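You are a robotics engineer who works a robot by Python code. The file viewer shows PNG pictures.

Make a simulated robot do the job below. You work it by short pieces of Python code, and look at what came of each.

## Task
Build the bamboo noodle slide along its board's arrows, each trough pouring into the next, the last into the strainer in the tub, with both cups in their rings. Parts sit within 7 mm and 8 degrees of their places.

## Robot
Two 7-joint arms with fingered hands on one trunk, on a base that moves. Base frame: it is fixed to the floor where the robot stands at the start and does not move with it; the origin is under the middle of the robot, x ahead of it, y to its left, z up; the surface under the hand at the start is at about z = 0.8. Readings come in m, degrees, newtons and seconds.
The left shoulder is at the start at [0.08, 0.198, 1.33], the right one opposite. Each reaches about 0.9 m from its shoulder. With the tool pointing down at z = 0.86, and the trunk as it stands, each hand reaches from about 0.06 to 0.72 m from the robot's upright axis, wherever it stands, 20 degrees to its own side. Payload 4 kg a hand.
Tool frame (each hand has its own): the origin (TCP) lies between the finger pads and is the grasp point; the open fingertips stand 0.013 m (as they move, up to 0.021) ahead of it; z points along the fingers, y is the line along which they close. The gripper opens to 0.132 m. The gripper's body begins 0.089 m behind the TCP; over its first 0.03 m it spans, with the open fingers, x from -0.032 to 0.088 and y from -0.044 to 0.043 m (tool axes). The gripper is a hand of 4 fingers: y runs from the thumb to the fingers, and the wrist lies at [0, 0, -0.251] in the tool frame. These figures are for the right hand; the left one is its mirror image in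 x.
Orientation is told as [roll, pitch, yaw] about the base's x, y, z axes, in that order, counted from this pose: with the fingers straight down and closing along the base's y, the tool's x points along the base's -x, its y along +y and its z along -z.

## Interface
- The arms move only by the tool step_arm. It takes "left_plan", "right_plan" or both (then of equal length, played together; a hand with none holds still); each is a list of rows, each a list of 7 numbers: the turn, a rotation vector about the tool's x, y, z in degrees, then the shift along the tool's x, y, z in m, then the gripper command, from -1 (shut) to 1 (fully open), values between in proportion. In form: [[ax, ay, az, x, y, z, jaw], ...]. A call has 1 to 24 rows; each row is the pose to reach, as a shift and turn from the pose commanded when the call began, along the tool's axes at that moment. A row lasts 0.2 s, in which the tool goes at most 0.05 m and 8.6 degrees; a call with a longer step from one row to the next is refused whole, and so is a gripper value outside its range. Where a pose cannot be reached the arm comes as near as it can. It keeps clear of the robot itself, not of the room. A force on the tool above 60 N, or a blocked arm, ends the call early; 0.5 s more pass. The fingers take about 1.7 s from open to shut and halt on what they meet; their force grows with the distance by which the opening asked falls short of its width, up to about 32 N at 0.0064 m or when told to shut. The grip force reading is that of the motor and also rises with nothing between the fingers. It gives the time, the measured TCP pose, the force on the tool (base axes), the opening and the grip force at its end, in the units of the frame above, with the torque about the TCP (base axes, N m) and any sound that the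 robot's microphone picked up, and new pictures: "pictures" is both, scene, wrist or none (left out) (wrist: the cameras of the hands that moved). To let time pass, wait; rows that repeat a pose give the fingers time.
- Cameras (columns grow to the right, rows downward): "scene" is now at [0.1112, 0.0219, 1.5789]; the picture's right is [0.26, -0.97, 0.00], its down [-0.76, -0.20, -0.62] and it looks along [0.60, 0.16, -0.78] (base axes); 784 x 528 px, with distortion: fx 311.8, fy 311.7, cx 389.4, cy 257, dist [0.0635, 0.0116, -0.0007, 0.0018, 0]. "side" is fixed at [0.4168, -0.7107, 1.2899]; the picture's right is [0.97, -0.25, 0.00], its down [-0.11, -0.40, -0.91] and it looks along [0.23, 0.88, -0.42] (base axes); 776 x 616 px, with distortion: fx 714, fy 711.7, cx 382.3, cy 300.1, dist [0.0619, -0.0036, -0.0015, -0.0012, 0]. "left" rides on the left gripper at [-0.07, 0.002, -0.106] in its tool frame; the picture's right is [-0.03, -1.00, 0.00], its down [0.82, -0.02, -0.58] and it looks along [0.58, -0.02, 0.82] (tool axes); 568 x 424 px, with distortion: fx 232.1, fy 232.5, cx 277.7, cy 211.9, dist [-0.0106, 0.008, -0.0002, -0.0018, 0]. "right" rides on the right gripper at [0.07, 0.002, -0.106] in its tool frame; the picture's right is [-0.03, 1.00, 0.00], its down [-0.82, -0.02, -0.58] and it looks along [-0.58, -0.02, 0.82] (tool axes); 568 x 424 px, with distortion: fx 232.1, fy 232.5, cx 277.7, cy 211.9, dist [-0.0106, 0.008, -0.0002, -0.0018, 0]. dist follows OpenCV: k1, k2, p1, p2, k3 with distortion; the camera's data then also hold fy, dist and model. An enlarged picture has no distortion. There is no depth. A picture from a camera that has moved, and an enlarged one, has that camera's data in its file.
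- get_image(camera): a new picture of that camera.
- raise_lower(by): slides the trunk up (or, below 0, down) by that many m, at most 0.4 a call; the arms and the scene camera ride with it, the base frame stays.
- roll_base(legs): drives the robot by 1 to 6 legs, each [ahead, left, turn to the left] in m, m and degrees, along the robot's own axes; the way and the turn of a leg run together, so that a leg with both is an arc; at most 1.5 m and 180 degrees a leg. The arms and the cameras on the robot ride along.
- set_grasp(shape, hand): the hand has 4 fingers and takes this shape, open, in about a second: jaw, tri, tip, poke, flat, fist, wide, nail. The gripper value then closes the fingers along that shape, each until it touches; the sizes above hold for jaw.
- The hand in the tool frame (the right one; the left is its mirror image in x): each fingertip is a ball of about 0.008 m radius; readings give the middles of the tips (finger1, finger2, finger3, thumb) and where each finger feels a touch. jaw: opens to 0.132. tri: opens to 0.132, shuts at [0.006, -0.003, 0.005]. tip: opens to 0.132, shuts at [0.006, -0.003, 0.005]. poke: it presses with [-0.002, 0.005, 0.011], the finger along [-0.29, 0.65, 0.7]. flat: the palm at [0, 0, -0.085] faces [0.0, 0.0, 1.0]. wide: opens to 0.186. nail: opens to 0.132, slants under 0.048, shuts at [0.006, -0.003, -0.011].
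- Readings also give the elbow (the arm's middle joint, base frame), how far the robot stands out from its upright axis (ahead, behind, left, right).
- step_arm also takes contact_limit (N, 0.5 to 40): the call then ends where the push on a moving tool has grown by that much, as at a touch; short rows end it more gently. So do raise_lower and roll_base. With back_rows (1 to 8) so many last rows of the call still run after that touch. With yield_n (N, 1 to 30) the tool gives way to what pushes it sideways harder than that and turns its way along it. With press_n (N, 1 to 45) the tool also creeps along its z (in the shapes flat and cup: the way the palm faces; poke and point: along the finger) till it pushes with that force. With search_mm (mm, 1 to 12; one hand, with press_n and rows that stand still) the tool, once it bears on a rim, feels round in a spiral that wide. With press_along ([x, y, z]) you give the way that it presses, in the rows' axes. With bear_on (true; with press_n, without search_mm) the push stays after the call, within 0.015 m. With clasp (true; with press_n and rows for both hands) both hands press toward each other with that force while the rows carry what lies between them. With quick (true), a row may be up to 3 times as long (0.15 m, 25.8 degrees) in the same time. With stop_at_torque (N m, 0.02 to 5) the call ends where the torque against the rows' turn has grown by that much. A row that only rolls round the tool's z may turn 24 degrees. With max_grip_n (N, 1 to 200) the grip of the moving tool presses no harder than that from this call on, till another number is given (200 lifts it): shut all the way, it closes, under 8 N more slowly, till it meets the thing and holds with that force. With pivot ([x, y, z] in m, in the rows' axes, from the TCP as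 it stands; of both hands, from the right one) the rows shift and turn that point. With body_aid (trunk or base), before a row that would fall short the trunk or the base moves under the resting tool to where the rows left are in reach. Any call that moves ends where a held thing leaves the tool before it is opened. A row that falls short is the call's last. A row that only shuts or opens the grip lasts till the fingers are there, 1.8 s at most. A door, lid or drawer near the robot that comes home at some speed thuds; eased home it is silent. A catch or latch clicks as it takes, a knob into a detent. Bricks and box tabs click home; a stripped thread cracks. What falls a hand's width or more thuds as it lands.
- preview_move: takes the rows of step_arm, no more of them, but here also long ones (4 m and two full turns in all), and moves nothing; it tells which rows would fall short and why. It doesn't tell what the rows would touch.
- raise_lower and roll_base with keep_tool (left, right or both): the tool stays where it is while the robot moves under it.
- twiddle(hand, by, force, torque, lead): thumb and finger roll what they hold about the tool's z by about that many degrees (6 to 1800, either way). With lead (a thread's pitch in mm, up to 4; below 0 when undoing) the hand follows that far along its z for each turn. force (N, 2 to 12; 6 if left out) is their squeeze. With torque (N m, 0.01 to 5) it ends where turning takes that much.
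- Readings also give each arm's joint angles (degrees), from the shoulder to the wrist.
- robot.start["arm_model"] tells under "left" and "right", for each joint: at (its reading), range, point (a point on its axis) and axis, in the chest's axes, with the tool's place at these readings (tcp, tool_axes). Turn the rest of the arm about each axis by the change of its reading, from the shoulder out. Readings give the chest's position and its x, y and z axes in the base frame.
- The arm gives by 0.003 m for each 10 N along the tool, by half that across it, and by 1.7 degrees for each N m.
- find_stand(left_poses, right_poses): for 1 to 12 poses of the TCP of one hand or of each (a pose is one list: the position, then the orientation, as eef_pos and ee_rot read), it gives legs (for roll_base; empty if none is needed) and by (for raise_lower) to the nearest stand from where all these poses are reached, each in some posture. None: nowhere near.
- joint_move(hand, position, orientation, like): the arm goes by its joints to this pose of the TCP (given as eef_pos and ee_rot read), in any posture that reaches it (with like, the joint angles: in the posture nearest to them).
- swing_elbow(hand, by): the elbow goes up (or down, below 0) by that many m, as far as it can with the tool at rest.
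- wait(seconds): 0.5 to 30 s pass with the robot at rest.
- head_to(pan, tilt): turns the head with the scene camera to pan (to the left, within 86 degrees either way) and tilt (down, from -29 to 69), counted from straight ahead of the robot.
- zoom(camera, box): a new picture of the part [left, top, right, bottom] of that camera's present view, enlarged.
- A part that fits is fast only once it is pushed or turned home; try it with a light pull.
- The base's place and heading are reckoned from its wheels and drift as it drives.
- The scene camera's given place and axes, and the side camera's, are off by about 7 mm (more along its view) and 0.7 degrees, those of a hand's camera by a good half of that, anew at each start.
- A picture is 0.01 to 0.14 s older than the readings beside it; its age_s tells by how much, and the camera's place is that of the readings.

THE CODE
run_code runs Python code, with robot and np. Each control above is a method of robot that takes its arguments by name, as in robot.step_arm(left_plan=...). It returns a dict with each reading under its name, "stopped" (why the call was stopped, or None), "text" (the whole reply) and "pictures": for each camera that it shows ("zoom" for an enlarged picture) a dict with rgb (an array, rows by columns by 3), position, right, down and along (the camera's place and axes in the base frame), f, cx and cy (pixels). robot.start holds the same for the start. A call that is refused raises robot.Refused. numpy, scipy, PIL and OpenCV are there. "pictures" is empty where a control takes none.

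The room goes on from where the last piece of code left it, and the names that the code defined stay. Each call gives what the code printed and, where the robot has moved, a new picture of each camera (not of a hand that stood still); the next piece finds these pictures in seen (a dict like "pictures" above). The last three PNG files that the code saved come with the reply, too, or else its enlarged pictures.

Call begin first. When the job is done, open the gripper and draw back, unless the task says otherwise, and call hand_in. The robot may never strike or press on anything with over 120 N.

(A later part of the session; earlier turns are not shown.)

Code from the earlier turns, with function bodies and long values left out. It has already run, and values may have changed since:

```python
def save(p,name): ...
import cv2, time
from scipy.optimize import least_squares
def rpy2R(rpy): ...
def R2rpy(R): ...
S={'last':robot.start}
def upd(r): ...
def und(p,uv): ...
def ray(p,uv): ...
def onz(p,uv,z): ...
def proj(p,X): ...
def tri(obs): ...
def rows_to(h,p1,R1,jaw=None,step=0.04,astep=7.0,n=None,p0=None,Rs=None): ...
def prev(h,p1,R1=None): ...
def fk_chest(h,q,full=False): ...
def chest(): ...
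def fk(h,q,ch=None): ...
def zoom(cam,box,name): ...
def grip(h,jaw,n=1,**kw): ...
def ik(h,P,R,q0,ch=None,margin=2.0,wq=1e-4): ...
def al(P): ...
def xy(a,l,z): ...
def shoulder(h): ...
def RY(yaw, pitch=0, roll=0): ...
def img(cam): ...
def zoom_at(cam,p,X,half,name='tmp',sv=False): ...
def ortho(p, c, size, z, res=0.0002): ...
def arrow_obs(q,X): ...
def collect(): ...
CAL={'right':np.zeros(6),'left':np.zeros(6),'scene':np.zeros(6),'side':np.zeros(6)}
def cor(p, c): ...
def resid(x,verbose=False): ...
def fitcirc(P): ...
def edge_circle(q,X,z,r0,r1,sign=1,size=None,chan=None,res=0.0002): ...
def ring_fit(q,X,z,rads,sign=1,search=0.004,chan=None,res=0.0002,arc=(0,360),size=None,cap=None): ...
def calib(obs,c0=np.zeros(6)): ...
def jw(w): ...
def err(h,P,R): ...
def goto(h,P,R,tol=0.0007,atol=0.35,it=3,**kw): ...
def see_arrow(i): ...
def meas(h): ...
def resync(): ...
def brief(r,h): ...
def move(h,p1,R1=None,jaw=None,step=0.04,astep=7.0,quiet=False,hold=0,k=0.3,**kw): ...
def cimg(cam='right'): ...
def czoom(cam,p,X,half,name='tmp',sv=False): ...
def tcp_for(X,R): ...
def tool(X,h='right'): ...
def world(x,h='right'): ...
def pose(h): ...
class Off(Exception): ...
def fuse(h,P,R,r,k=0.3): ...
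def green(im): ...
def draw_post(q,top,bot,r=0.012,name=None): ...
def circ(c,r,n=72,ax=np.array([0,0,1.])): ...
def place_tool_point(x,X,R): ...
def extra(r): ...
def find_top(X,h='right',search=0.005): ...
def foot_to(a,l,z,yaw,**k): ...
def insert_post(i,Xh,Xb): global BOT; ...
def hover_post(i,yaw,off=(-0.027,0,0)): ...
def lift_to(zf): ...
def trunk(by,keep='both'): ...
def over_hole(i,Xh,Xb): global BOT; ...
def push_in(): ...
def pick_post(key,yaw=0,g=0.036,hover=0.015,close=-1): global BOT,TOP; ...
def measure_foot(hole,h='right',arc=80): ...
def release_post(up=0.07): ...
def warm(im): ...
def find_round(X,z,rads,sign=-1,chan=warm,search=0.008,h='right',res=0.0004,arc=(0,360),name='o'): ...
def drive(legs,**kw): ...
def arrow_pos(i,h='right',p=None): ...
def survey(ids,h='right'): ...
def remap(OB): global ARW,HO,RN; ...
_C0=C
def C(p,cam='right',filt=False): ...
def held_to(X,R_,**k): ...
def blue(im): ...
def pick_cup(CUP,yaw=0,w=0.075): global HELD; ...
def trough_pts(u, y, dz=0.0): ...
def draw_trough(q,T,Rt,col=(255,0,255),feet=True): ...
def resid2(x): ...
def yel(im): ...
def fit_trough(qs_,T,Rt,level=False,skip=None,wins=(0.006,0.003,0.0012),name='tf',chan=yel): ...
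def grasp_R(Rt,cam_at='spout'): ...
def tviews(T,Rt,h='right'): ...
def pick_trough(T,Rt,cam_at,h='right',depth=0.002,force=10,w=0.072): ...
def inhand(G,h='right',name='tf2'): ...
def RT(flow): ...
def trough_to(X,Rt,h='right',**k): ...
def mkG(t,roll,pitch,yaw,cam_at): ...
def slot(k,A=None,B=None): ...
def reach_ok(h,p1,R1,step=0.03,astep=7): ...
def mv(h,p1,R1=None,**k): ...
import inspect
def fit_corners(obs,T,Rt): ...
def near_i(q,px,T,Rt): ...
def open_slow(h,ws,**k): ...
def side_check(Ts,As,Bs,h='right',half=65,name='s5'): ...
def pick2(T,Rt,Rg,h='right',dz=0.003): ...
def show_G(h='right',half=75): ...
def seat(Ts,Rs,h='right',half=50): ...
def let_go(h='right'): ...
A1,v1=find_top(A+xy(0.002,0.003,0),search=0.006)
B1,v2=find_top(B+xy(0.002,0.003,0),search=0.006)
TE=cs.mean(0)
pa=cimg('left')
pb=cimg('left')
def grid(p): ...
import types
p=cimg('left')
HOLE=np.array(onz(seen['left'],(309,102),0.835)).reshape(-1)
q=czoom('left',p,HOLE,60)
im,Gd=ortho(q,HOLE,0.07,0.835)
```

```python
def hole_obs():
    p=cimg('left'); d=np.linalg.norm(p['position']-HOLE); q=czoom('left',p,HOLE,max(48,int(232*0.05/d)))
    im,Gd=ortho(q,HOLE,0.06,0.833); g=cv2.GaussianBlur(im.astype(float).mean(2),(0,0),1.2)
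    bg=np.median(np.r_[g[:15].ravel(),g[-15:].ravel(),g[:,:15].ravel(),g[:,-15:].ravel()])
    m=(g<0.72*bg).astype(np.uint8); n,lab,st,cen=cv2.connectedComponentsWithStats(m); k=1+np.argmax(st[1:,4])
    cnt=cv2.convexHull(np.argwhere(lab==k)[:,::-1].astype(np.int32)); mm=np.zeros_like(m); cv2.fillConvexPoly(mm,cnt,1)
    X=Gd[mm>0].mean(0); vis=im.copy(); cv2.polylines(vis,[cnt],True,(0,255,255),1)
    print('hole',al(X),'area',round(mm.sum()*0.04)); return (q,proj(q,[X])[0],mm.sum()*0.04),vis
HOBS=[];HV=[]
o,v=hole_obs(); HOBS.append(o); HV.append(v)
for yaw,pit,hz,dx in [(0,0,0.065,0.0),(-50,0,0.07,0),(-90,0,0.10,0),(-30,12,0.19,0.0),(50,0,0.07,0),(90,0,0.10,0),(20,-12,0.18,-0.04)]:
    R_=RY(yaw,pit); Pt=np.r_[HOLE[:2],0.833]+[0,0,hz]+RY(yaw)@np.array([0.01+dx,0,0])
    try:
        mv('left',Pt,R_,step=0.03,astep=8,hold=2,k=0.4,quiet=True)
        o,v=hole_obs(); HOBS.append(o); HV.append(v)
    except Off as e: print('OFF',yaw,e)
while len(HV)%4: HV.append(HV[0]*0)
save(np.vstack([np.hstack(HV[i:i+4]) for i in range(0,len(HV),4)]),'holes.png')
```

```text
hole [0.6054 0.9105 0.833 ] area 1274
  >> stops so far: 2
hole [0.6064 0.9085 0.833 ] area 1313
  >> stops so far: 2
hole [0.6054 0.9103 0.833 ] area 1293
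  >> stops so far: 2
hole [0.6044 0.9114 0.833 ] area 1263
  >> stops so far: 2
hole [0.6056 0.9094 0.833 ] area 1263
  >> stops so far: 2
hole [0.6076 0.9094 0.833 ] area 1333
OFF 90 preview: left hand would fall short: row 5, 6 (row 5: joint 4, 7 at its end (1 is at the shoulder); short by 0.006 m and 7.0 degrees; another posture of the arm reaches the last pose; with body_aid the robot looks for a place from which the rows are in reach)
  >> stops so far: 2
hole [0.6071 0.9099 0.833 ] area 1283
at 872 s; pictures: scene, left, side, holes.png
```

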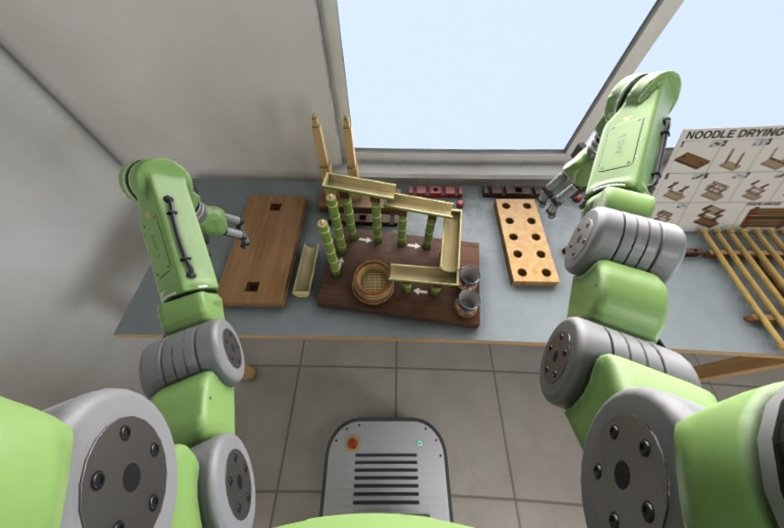

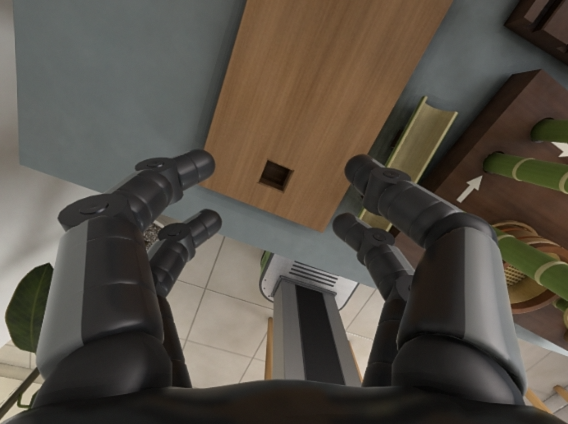

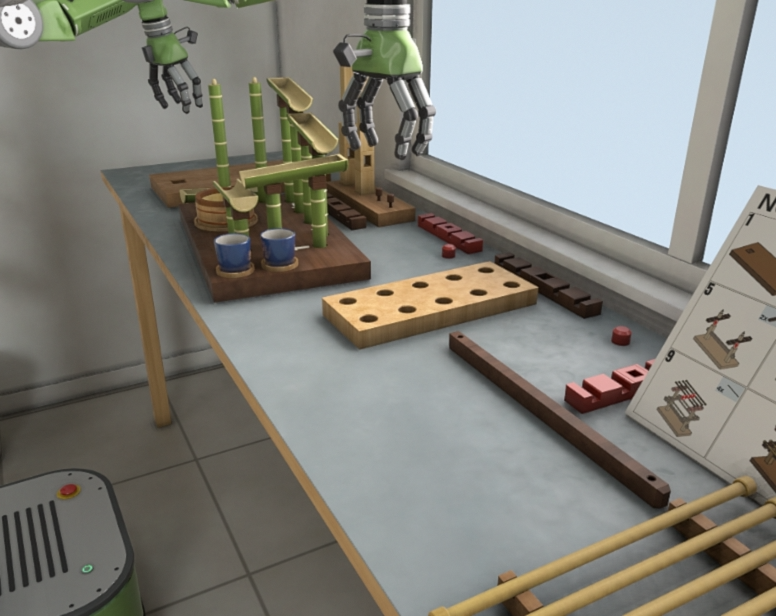

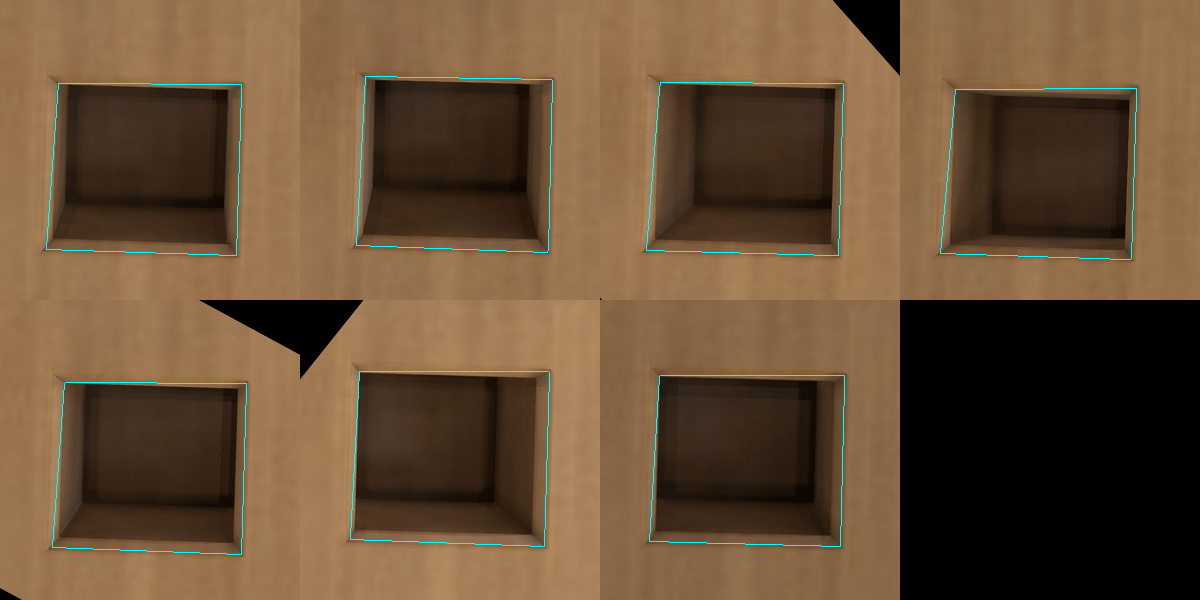

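```python
def fcal(x):
    e=[]
    for q,px,ar in HOBS:
        q2=cor(q,x[:6]); d=(x[6:9]-q2['position'])@q2['along']; e+=list((proj(q2,[x[6:9]])[0]-px)*d/q['f']/0.0006)
    return np.r_[e,x[:3]/0.006,x[3:6]/0.002]
s=least_squares(fcal,np.r_[np.zeros(6),HOLE[:2],0.833],x_scale=[1e-2]*3+[1e-3]*6)
cov=np.linalg.inv(s.jac.T@s.jac); print(s.x[:6].round(4),al(s.x[6:9]),np.sqrt(np.diag(cov)).round(4)); print((fcal(s.x)[:-6]*0.6).round(1))
CAL['left']=s.x[:6].copy()
RE=RT(-0.3); RgE=grasp_R(RE,'closed')
mv('left',xy(0.68,0.85,0.99),RgE,step=0.03)
mv('left',TE+RE@[0.04,0.035,0.085],RgE,step=0.02,hold=2,k=0.5,jaw=jw(0.06))
TE0=TE.copy()
TE,RE=fit_trough(tviews(TE,RE,'left'),TE,RE,level=True,wins=(0.008,0.005,0.003,0.0012))
print(al(np.array(S['last']['left_elbow'])),S['last']['trunk travel left (down, up)'])
```

```text
[-0.0011  0.0018  0.0003 -0.002  -0.     -0.    ] [0.6065 0.911  0.8346] [0.0034 0.0038 0.0045 0.0008 0.0016 0.0015 0.0004 0.0004 0.0047]
[ 1.  -0.9 -0.8  0.3  0.4  0.3 -0.4 -0.2 -0.3  0.3 -0.3 -0.1  0.2  0.3]
left: al [0.6798, 0.8501, 0.9898] rot [-0.2, 5.1, -0.1] F [0.1, 0.2, 0.2] w 0.0666 g 0.0
  >> stops so far: 2
left: al [0.7078, 0.7979, 0.9251] rot [-0.1, 5.0, -0.7] F [0.5, -1.8, -0.3] w 0.0593 g 0.2 Fm [0.57, 0.04, -0.22]
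  >> stops so far: 2
trough [0.67   0.7638 0.8447] rpy [-0.   -0.   -0.78] n 136 med px 0.23 shift mm [2.5 0.2 4.9]
[0.4273 0.7543 1.2421] [-0.828, 0.012]
at 875 s; pictures: scene, left, side, tf.png
```

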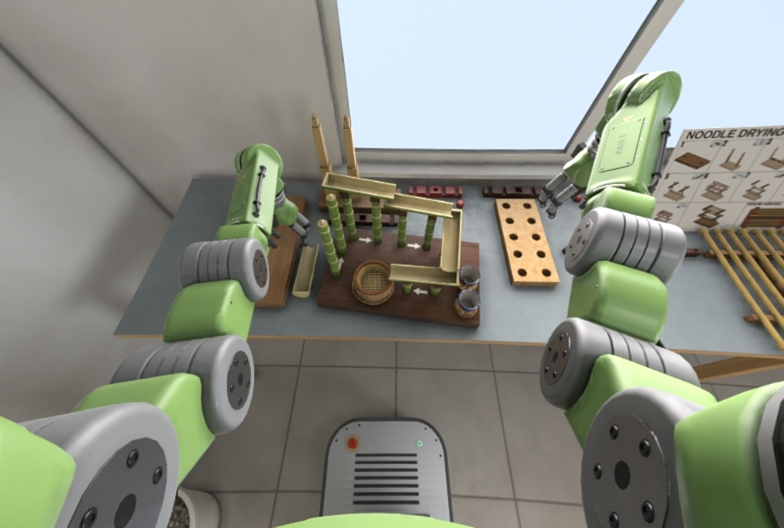

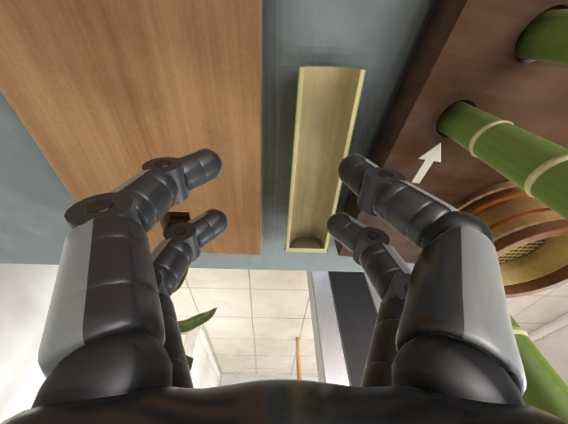

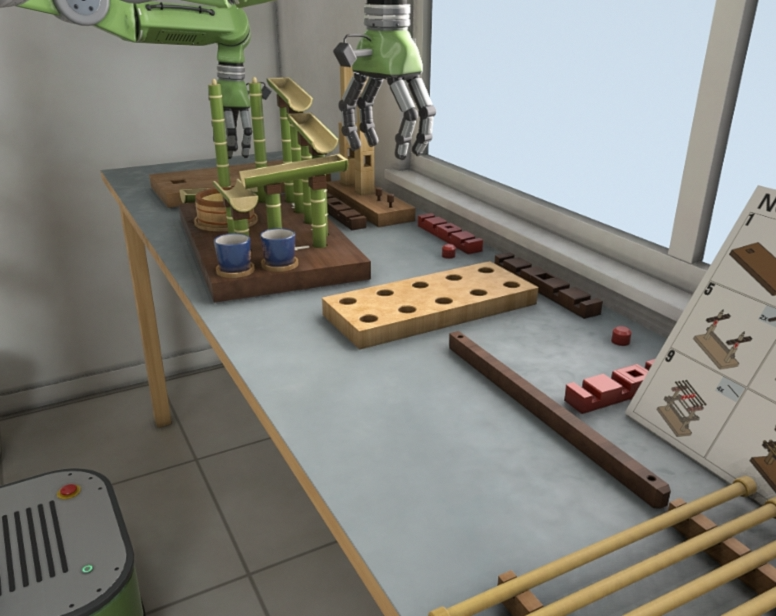

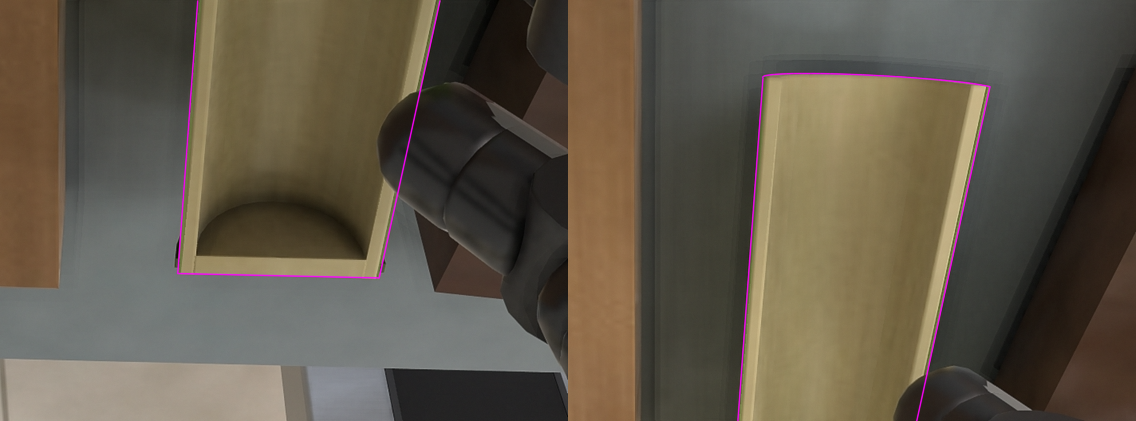

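```python
c_old=CAL['left'].copy()
CAL['left']=np.zeros(6); pE0=cimg('left'); CAL['left']=c_old
dz_old=cor(pE0,c_old)['position'][2]
def fcal2(x):
    q=cor(pE0,x[:6]); q0=cor(pE0,c_old)
    M=np.stack([q['right'],q['down'],q['along']],1); M0=np.stack([q0['right'],q0['down'],q0['along']],1)
    X=q['position']+M@(M0.T@(TE-q0['position']))
    e=fcal(x); e[-3:]=x[3:6]/np.array([0.002,0.002,0.004])
    return np.r_[e,(X[2]-0.840)/0.001]
s=least_squares(fcal2,s.x,x_scale=[1e-2]*3+[1e-3]*6); print(s.x[:6].round(4),al(s.x[6:9]),(fcal2(s.x)).round(1))
CAL['left']=s.x[:6].copy()
TE,RE=fit_trough(tviews(TE,RE,'left'),TE,RE,level=True,wins=(0.006,0.003,0.0012))
out=[]
for h in ('left','right'):
    p=cimg(h); P,R_=pose(h); w=S['last'][h+'_width']; vis=cv2.resize(p['rgb'][120:260,160:400],None,fx=3,fy=3,interpolation=cv2.INTER_CUBIC)
    w={'left':0.06,'right':0.068}[h]
    for x in (0.018,-0.018):
        for y in (1,-1):
            X=P+R_@np.array([x,y*(w/2+0.0075),0.005]); u,v=proj(p,[X])[0]; d=(X-p['position'])@p['along']
            cv2.circle(vis,(int((u-160+0.5)*3),int((v-120+0.5)*3)),int(3*232*0.008/d),(0,255,255),1,cv2.LINE_AA)
    out.append(vis)
save(np.vstack(out),'tips.png')
```

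```text
[ 0.0009  0.0011 -0.0004 -0.0019 -0.0013  0.0032] [0.6065 0.9112 0.8327] [ 1.5 -1.6 -1.5  0.4  0.6  0.7 -0.4  0.1 -0.4 -0.5 -0.4 -0.5  0.3  1.8  0.2  0.2 -0.1 -1.  -0.6  0.8  1.2]
trough [0.6692 0.7639 0.841 ] rpy [-0.  -0.  -0.8] n 135 med px 0.21 shift mm [-0.7 -0.1 -3.6]
at 875 s; pictures: tf.png, tips.png
```

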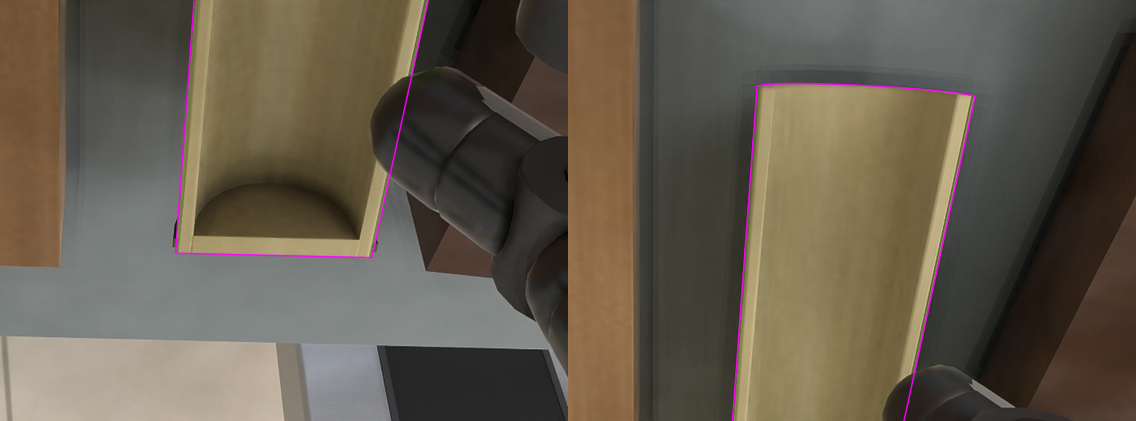

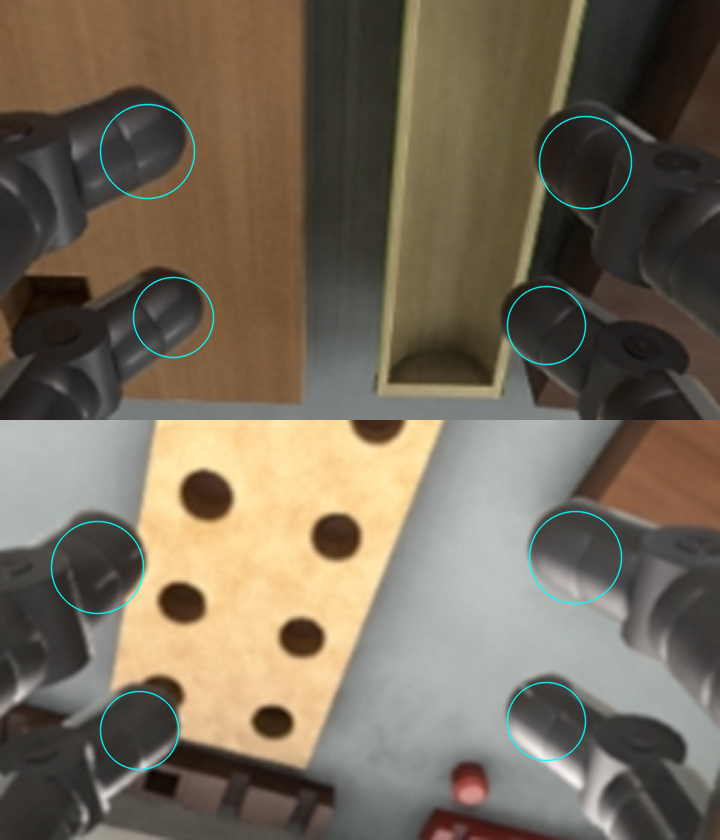

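```python
c1=CAL['left'].copy(); P,R_=pose('left')
TIPS=np.array([P+R_@np.array([x,y*0.0375,0.005]) for x in (0.018,-0.018) for y in (1,-1)])
want=proj(cor(pE0,c1),TIPS)+[-2.3,-1.4]
def fcal3(x): return np.r_[fcal2(x),((proj(cor(pE0,x[:6]),TIPS)-want).mean(0))/0.5]
s=least_squares(fcal3,s.x,x_scale=[1e-2]*3+[1e-3]*6); print(s.x[:6].round(4),al(s.x[6:9]),(fcal3(s.x)).round(1))
CAL['left']=s.x[:6].copy()
TE,RE=fit_trough(tviews(TE,RE,'left'),TE,RE,level=True,wins=(0.006,0.003,0.0012))
RgE=grasp_R(RE,'closed')
print(reach_ok('left',TE,RgE))
mv('left',TE+RE@[0.035,0.0,0.07],RgE,step=0.006,hold=2,k=0,contact_limit=3)
TE,RE=fit_trough(tviews(TE,RE,'left'),TE,RE,level=True,wins=(0.004,0.0025,0.0012))
ps=cimg('scene'); q=czoom('scene',ps,xy(0.66,0.72,1.0),110,'Es',False); save(q['rgb'],'Es.png')
```

```text
[-0.0011 -0.0011 -0.004  -0.0007 -0.0005  0.0003] [0.6064 0.9108 0.8335] [ 1.7 -1.4 -1.9  0.5 -0.   0.2 -1.3 -0.6 -0.   0.2 -1.2  0.2  0.3  1.  -0.2 -0.2 -0.7 -0.3 -0.3  0.1  0.3  1.2 -0. ]
trough [0.6702 0.7632 0.8439] rpy [-0.   -0.   -0.66] n 135 med px 0.17 shift mm [ 1.1 -0.4  2.8]
(True, 'every row is in reach')
left: al [0.7055, 0.7625, 0.9144] rot [-0.1, 5.2, -0.6] F [-0.4, -0.4, 0.0] w 0.0593 g 0.1 Fm [0.34, 0.1, -0.16]
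  >> stops so far: 2
trough [0.6702 0.7635 0.8431] rpy [-0.   -0.   -0.94] n 149 med px 0.2 shift mm [-0.1  0.3 -0.7]
at 877 s; pictures: scene, left, side, tf.png, Es.png
```

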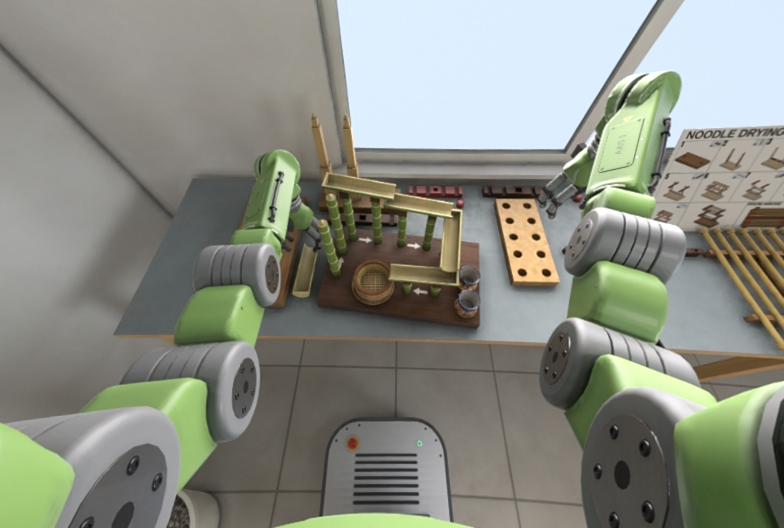

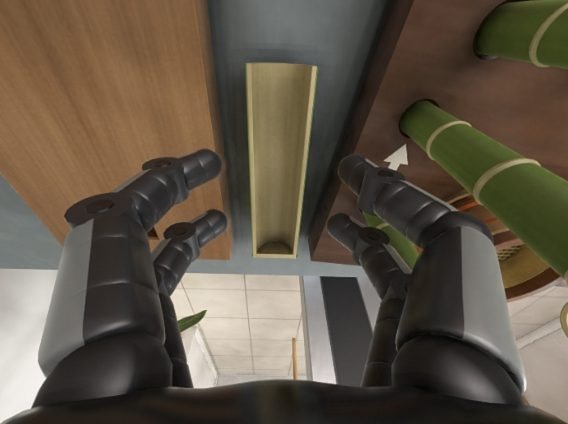

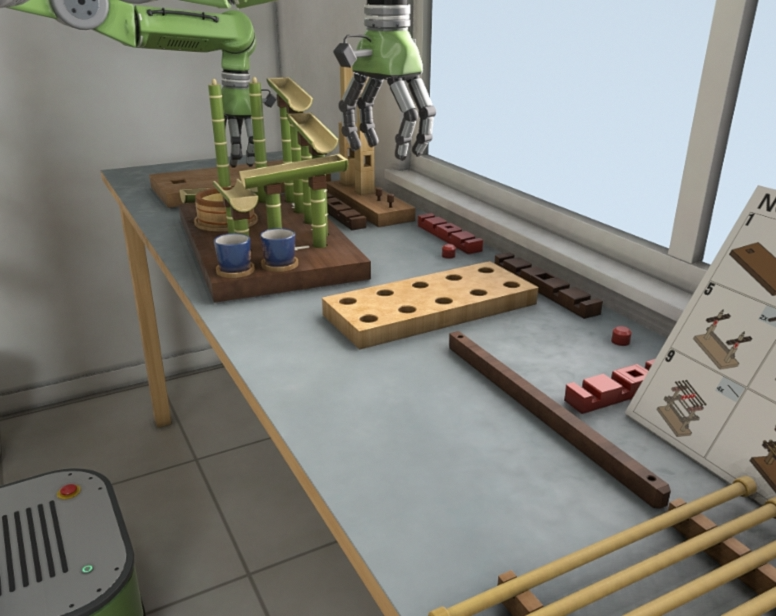

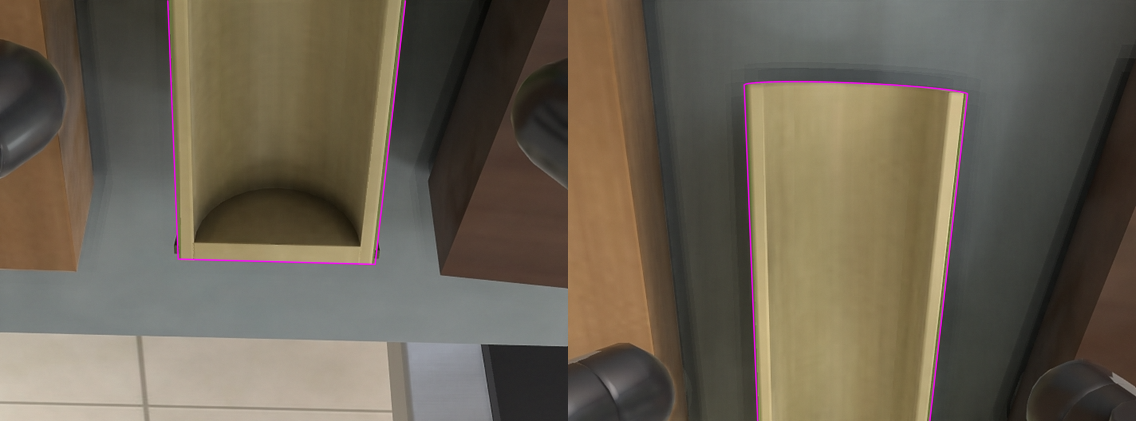

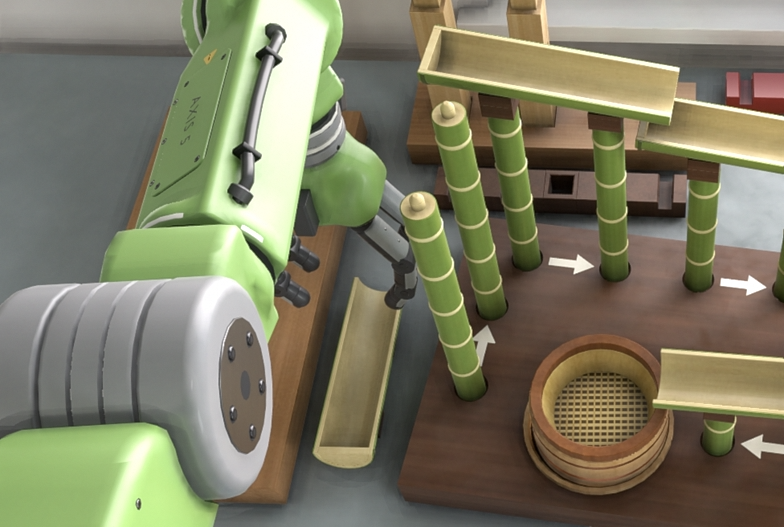

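```python
TEk=TE.copy(); TE=xy(0.67,0.7638,0.8447)
def fcal2(x):
    q=cor(pE0,x[:6]); q0=cor(pE0,c_old)
    M=np.stack([q['right'],q['down'],q['along']],1); M0=np.stack([q0['right'],q0['down'],q0['along']],1)
    X=q['position']+M@(M0.T@(xy(0.67,0.7638,0.8447)-q0['position']))
    e=fcal(x); e[-3:]=x[3:6]/np.array([0.002,0.002,0.004])
    return np.r_[e,(X[2]-0.8405)/0.001]
s=least_squares(fcal3,s.x,x_scale=[1e-2]*3+[1e-3]*6); print(s.x[:6].round(4),al(s.x[6:9]),(fcal3(s.x)).round(1))
CAL['left']=s.x[:6].copy()
TE,RE=fit_trough(tviews(TEk,RE,'left'),TEk,RE,level=True,wins=(0.004,0.0025,0.0012))
RgE=grasp_R(RE,'closed')
mv('left',TE+[0,0,0.045],RgE,step=0.008,k=0,contact_limit=3)
r=mv('left',np.r_[TE[:2],0.8425],RgE,step=0.005,k=0,contact_limit=2.5,hold=1)
print(r.get('left_touch'))
vs=tviews(TE,RE,'left'); save(np.hstack([draw_trough(v,TE,RE,feet=False) for v in vs]),'w5.png')
ps=cimg('scene'); q=czoom('scene',ps,xy(0.66,0.72,1.0),110,'Es',False); save(q['rgb'],'Es.png')
```

```text
[ 0.0012 -0.0018 -0.0047 -0.0006 -0.0005  0.0029] [0.6065 0.9109 0.8349] [ 1.4 -1.7 -2.   0.6 -0.1  0.4 -1.1 -0.5  0.1 -0.5 -1.2  0.1  0.3  1.8  0.2 -0.3 -0.8 -0.3 -0.2  0.7  1.2  1.2  0.1]
trough [0.6689 0.7636 0.8408] rpy [-0.   -0.   -0.94] n 149 med px 0.24 shift mm [-1.3 -0.3 -2.4]
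left: al [0.6689, 0.7632, 0.8861] rot [-0.1, 5.1, -0.6] F [0.5, -0.7, 0.3] w 0.0593 g 0.0
  >> stops so far: 2
left: al [0.6702, 0.7637, 0.8438] rot [0.0, 5.2, -0.6] F [0.0, -0.3, 0.5] w 0.0593 g 0.0
  >> stops so far: 2
None
at 882 s; pictures: scene, left, side, tf.png, w5.png, Es.png
```

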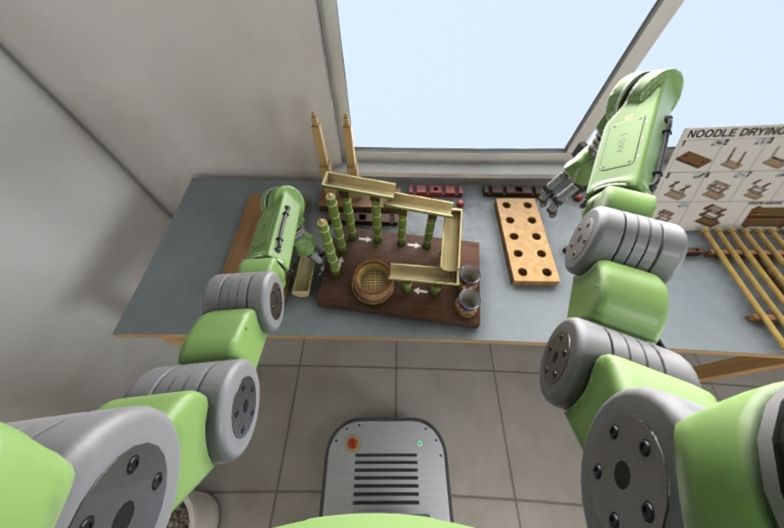

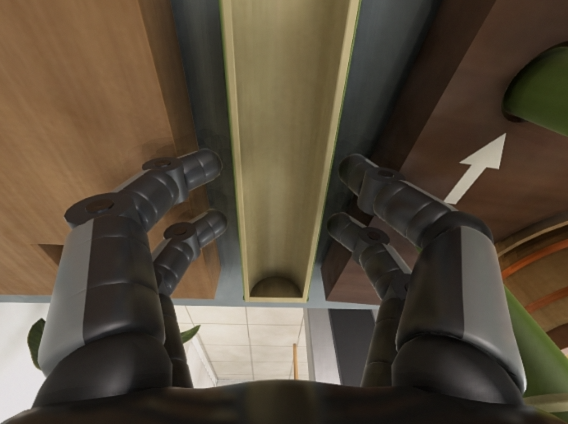

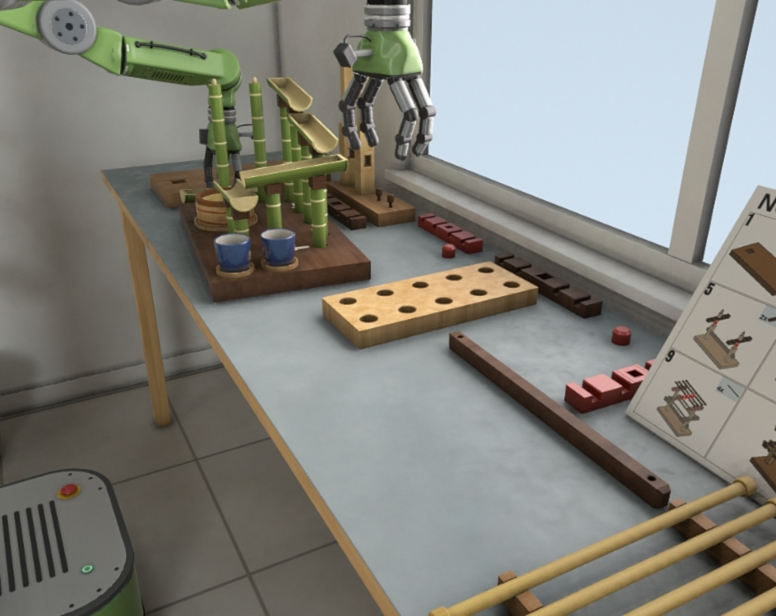

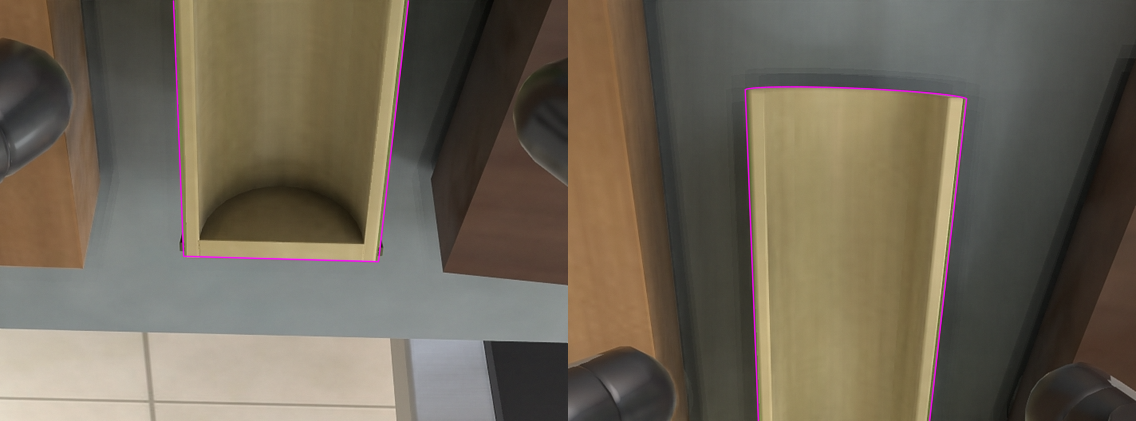

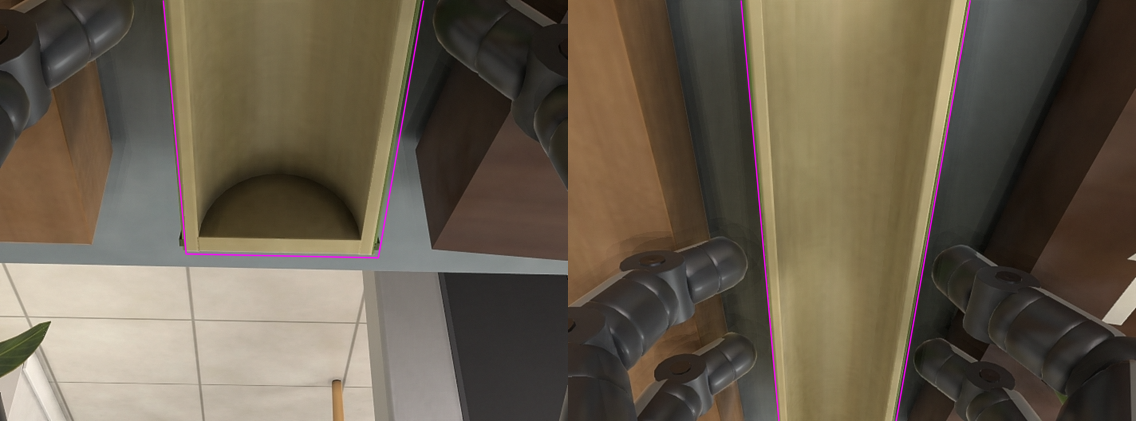

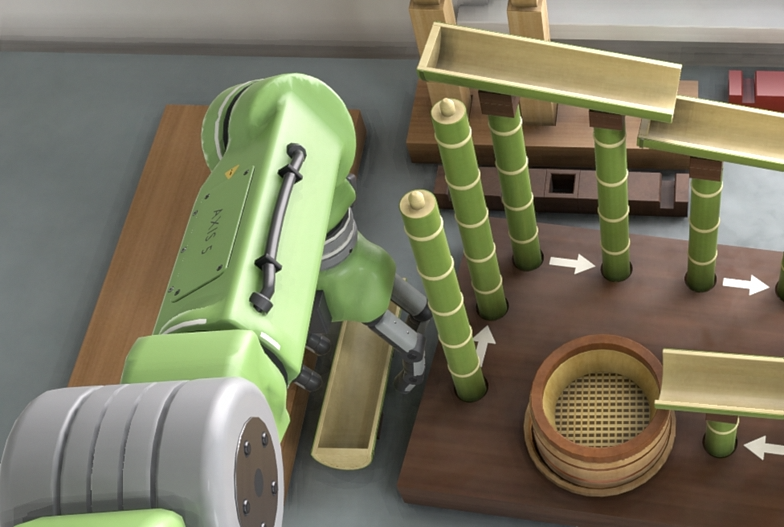

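```python
h='left'
r=grip(h,-1,n=4,max_grip_n=5); t=r.get(h+'_touch'); print(t)
tips=np.array(r[h+'_fingertips']); gap=(tips[:2,1].mean()-tips[2:,1].mean()); print(gap)
if not 0.055<gap<0.061 or t is None or any(x is None for x in t): raise Off('grasp looks odd')
r=grip(h,-1,n=2,max_grip_n=7)
P,R_=pose(h)
r=mv(h,P+[0,0,0.06],R_,step=0.007,hold=2,k=0,contact_limit=3); print(r.get(h+'_touch'))
G=mkG([0.0,0,0.003],0,0,0,'closed')
Tn=world(G[0],h); Rn=pose(h)[1]@G[1]
vs=tviews(Tn,Rn,h); save(np.hstack([draw_trough(v,Tn,Rn,feet=False) for v in vs]),'w5.png')
```

```text
left: al [0.67, 0.7637, 0.8436] rot [0.0, 5.2, -0.6] F [-0.4, -0.7, 0.1] w 0.0421 g 5.1 Fm [0.19, -0.08, -0.09]
  tips [[-0.0175, 0.0292, 0.0052], [0.0185, 0.029, 0.0053], [0.0174, -0.0282, 0.0053], [-0.0171, -0.0289, 0.005]]
  >> stops so far: 2
[[-0.0177, 0.0233, 0.0038], [0.0179, 0.0227, 0.0045], [0.0184, -0.0229, 0.0038], [-0.018, -0.0227, 0.0049]]
0.05765
left: al [0.6701, 0.7637, 0.8436] rot [0.0, 5.2, -0.6] F [0.0, -0.1, 0.3] w 0.0415 g 7.1 Fm [0.19, 0.19, -0.08]
  tips [[-0.0175, 0.0292, 0.0052], [0.0184, 0.0282, 0.0051], [0.0174, -0.0282, 0.0053], [-0.018, -0.0279, 0.0048]]
  >> stops so far: 2
left: al [0.6698, 0.764, 0.9027] rot [0.0, 5.1, -0.6] F [-0.5, 0.1, 0.1] w 0.0415 g 6.8 Fm [-0.28, -0.11, -0.85]
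  >> stops so far: 2
[[-0.0183, 0.0228, 0.0042], [0.0183, 0.0235, 0.0038], [0.0175, -0.0234, 0.0031], [-0.018, -0.023, 0.004]]
at 887 s; pictures: scene, left, side, w5.png
```

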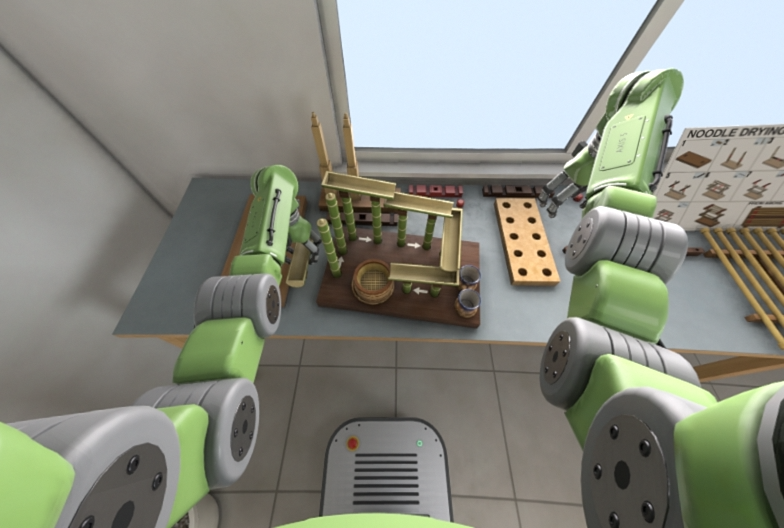

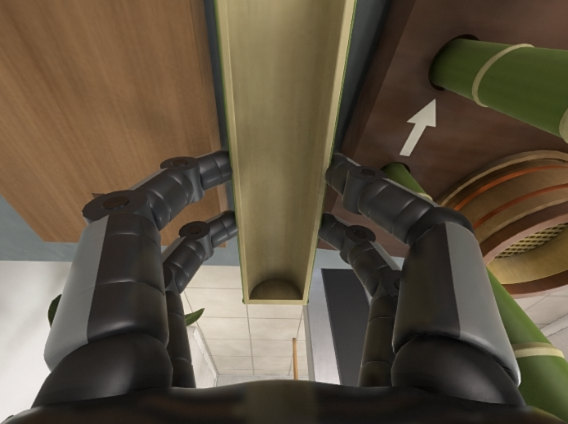

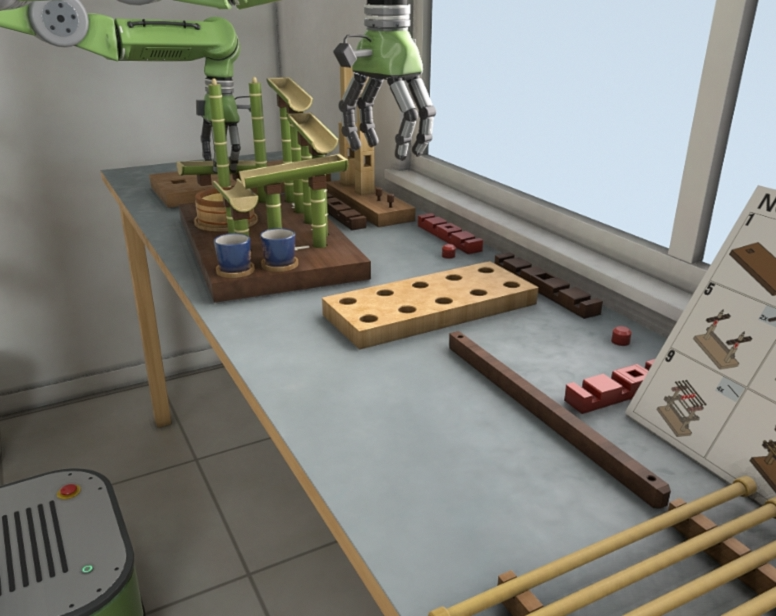

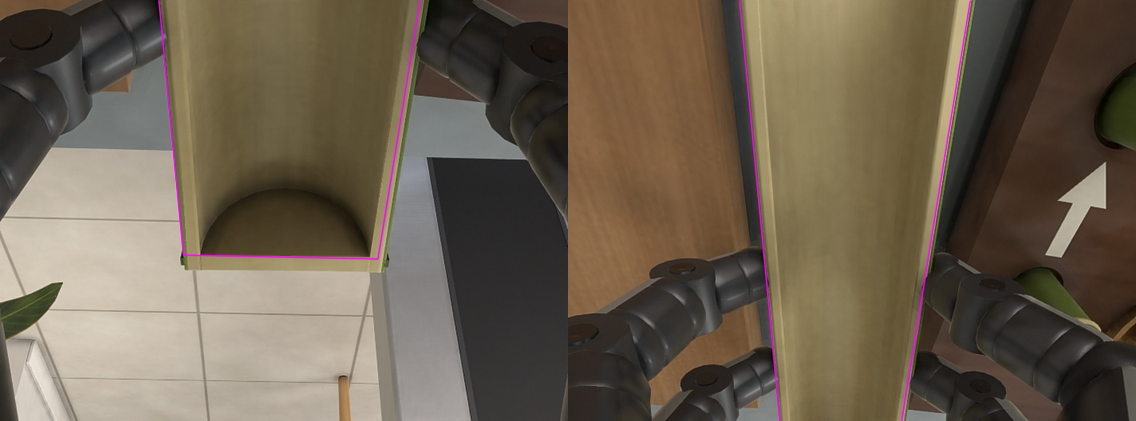

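```python
P,R_=pose('left')
mv('left',xy(0.675,0.778,0.96),R_,step=0.02)
T1,R1,_,_=slot(0,A1,B1)
G=mkG([0.0,0,0.001],0,1.3,0,'closed')
trough_to(xy(0.695,0.775,1.08),RT(-3),'left',step=0.025)
trunk(S['last']['trunk travel left (down, up)'][1],'left')
trough_to(T1+R1@[0.0,0.085,0.027],R1,'left',step=0.015,hold=2,k=0.5)
print(S['last'].get('left_touch'))
Tn=world(G[0],'left'); Rn=pose('left')[1]@G[1]
vs=tviews(Tn,Rn,'left'); save(np.hstack([draw_trough(v,Tn,Rn,feet=False) for v in vs]),'w5.png')
qs=czoom('side',cimg('side'),Tn+[0,0,-0.02],60,'sC',False); save(draw_trough(qs,Tn,Rn),'sC.png')
```

```text
left: al [0.6757, 0.7776, 0.9603] rot [0.0, 5.1, -0.7] F [-0.1, 0.1, -0.4] w 0.0415 g 6.6
  >> stops so far: 2
left: al [0.6964, 0.7746, 1.0807] rot [0.1, 3.8, -2.8] F [-0.3, 0.0, -0.9] w 0.0416 g 7.0
  >> stops so far: 2
trunk [-0.84, 0.0] None
right: al [0.7213, 0.0963, 1.0876] rot [0.3, 0.3, 20.0] F [0.9, -0.8, -1.2] w 0.0668 g 0.0
left: al [0.6962, 0.7749, 1.0804] rot [0.1, 3.9, -2.7] F [-0.2, 0.3, -1.0] w 0.0426 g 7.2
  >> stops so far: 2
left: al [0.7002, 0.7508, 1.1513] rot [0.2, 3.4, -7.8] F [0.3, -0.4, -0.1] w 0.0426 g 7.2 Fm [-0.2, -0.16, -0.86]
  >> stops so far: 2
[[-0.0184, 0.022, 0.0038], [0.0183, 0.0231, 0.0033], [0.0183, -0.0226, 0.004], [-0.0178, -0.0229, 0.0026]]
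at 892 s; pictures: scene, right, left, side, w5.png, sC.png
```

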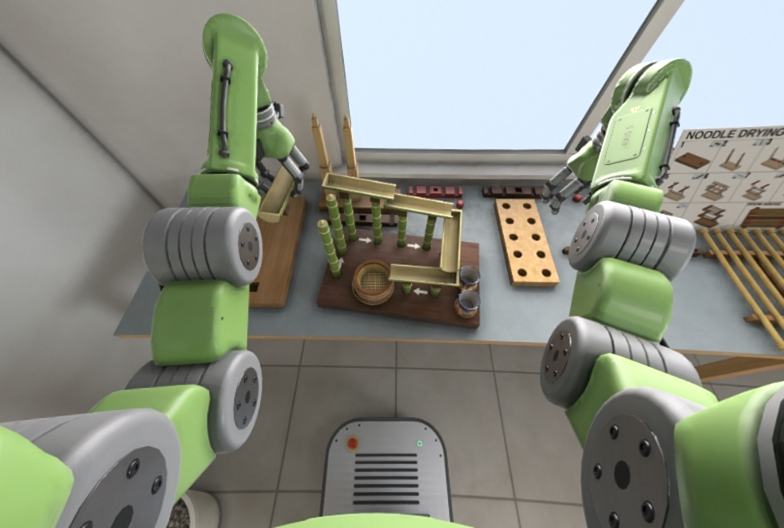

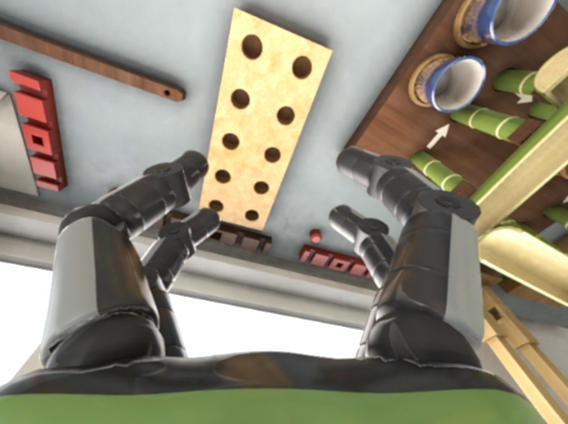

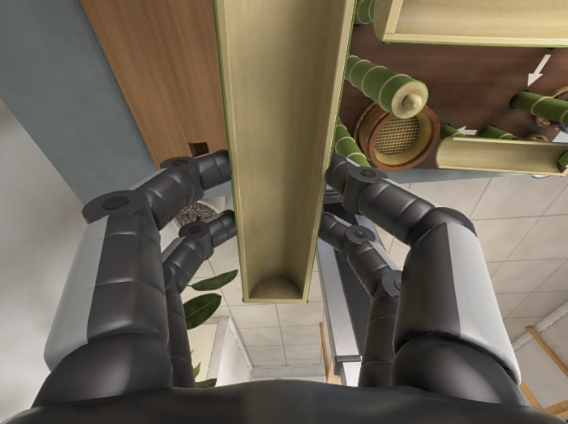

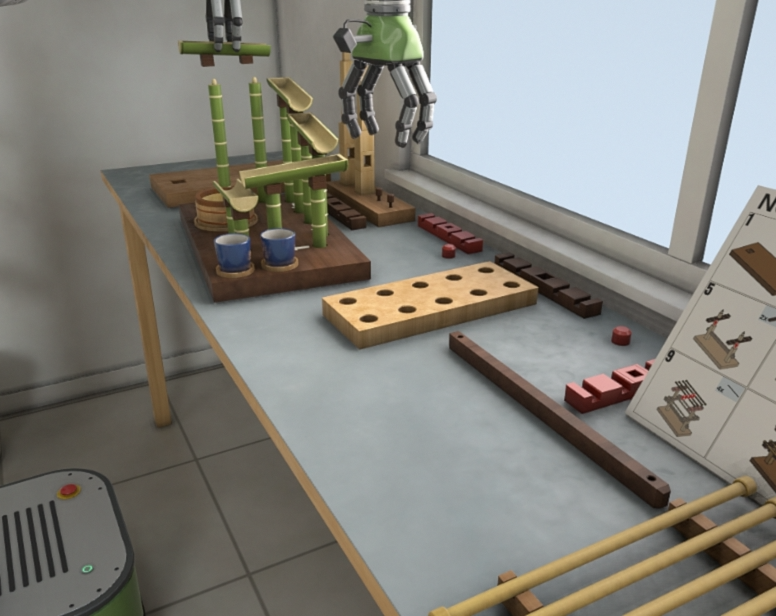

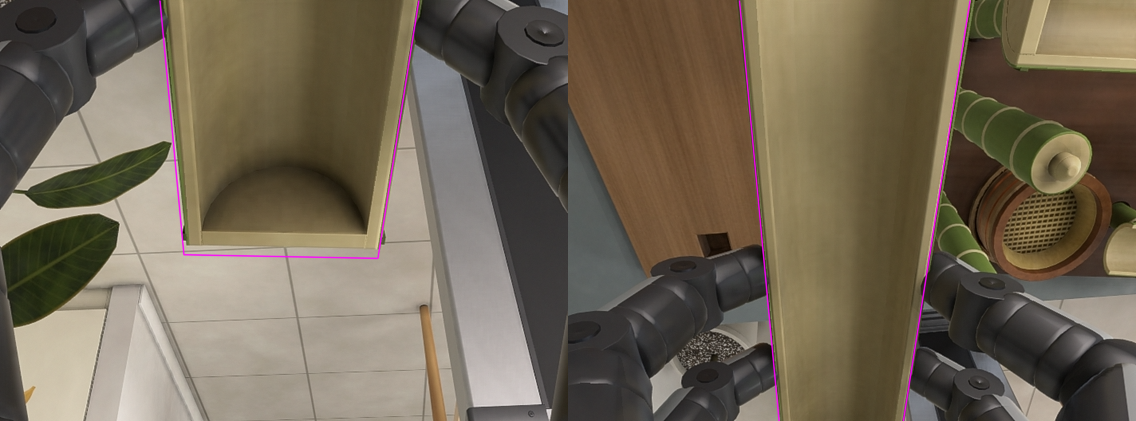

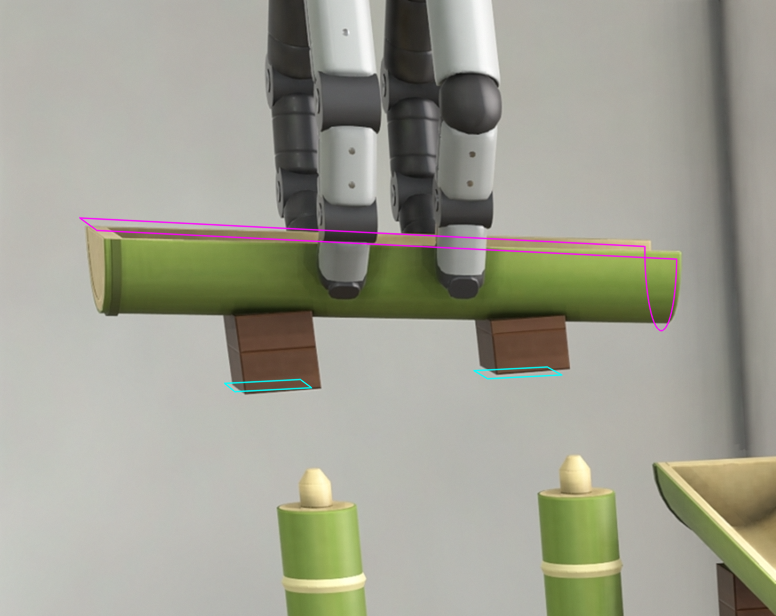

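```python
G=mkG([0.0,0,0.001],0,-0.2,0,'closed')
trough_to(T1+R1@[0.0,0.07,0.026],R1,'left',step=0.008,hold=2,k=0.3)
B2,v2=find_top(B1,'left',search=0.007)
trough_to(T1+R1@[-0.055,0.07,0.026],R1,'left',step=0.015,hold=2,k=0)
A2,v1=find_top(A1,'left',search=0.007)
save(np.hstack([v1,v2]),'pegs.png'); print(np.linalg.norm(A2-B2))
T1m,R1m,_,_=slot(0,A2,B2); print(al(T1m), np.degrees(np.arctan2(R1m[1,0],R1m[0,0]))-14)
```

```text
left: al [0.6995, 0.7329, 1.1506] rot [-0.1, 5.1, -7.8] F [0.5, -0.3, 0.0] w 0.0426 g 6.8 Fm [0.07, -0.04, -0.79]
  >> stops so far: 2
top [0.7256 0.6607 1.0805] shift mm [-3.6  0.3  0. ] r 0.0113 score 0.89
left: al [0.6442, 0.742, 1.1497] rot [-0.1, 5.1, -7.8] F [-0.3, 0.2, -1.5] w 0.0426 g 6.7 Fm [-0.14, -0.15, -0.51]
  >> stops so far: 2
top [0.6478 0.6709 1.0805] shift mm [-1.9 -0.3  0. ] r 0.0114 score 0.87
0.07846950953908309
[0.6867 0.6658 1.1232] -7.404915356577229
at 895 s; pictures: scene, left, side, pegs.png
```

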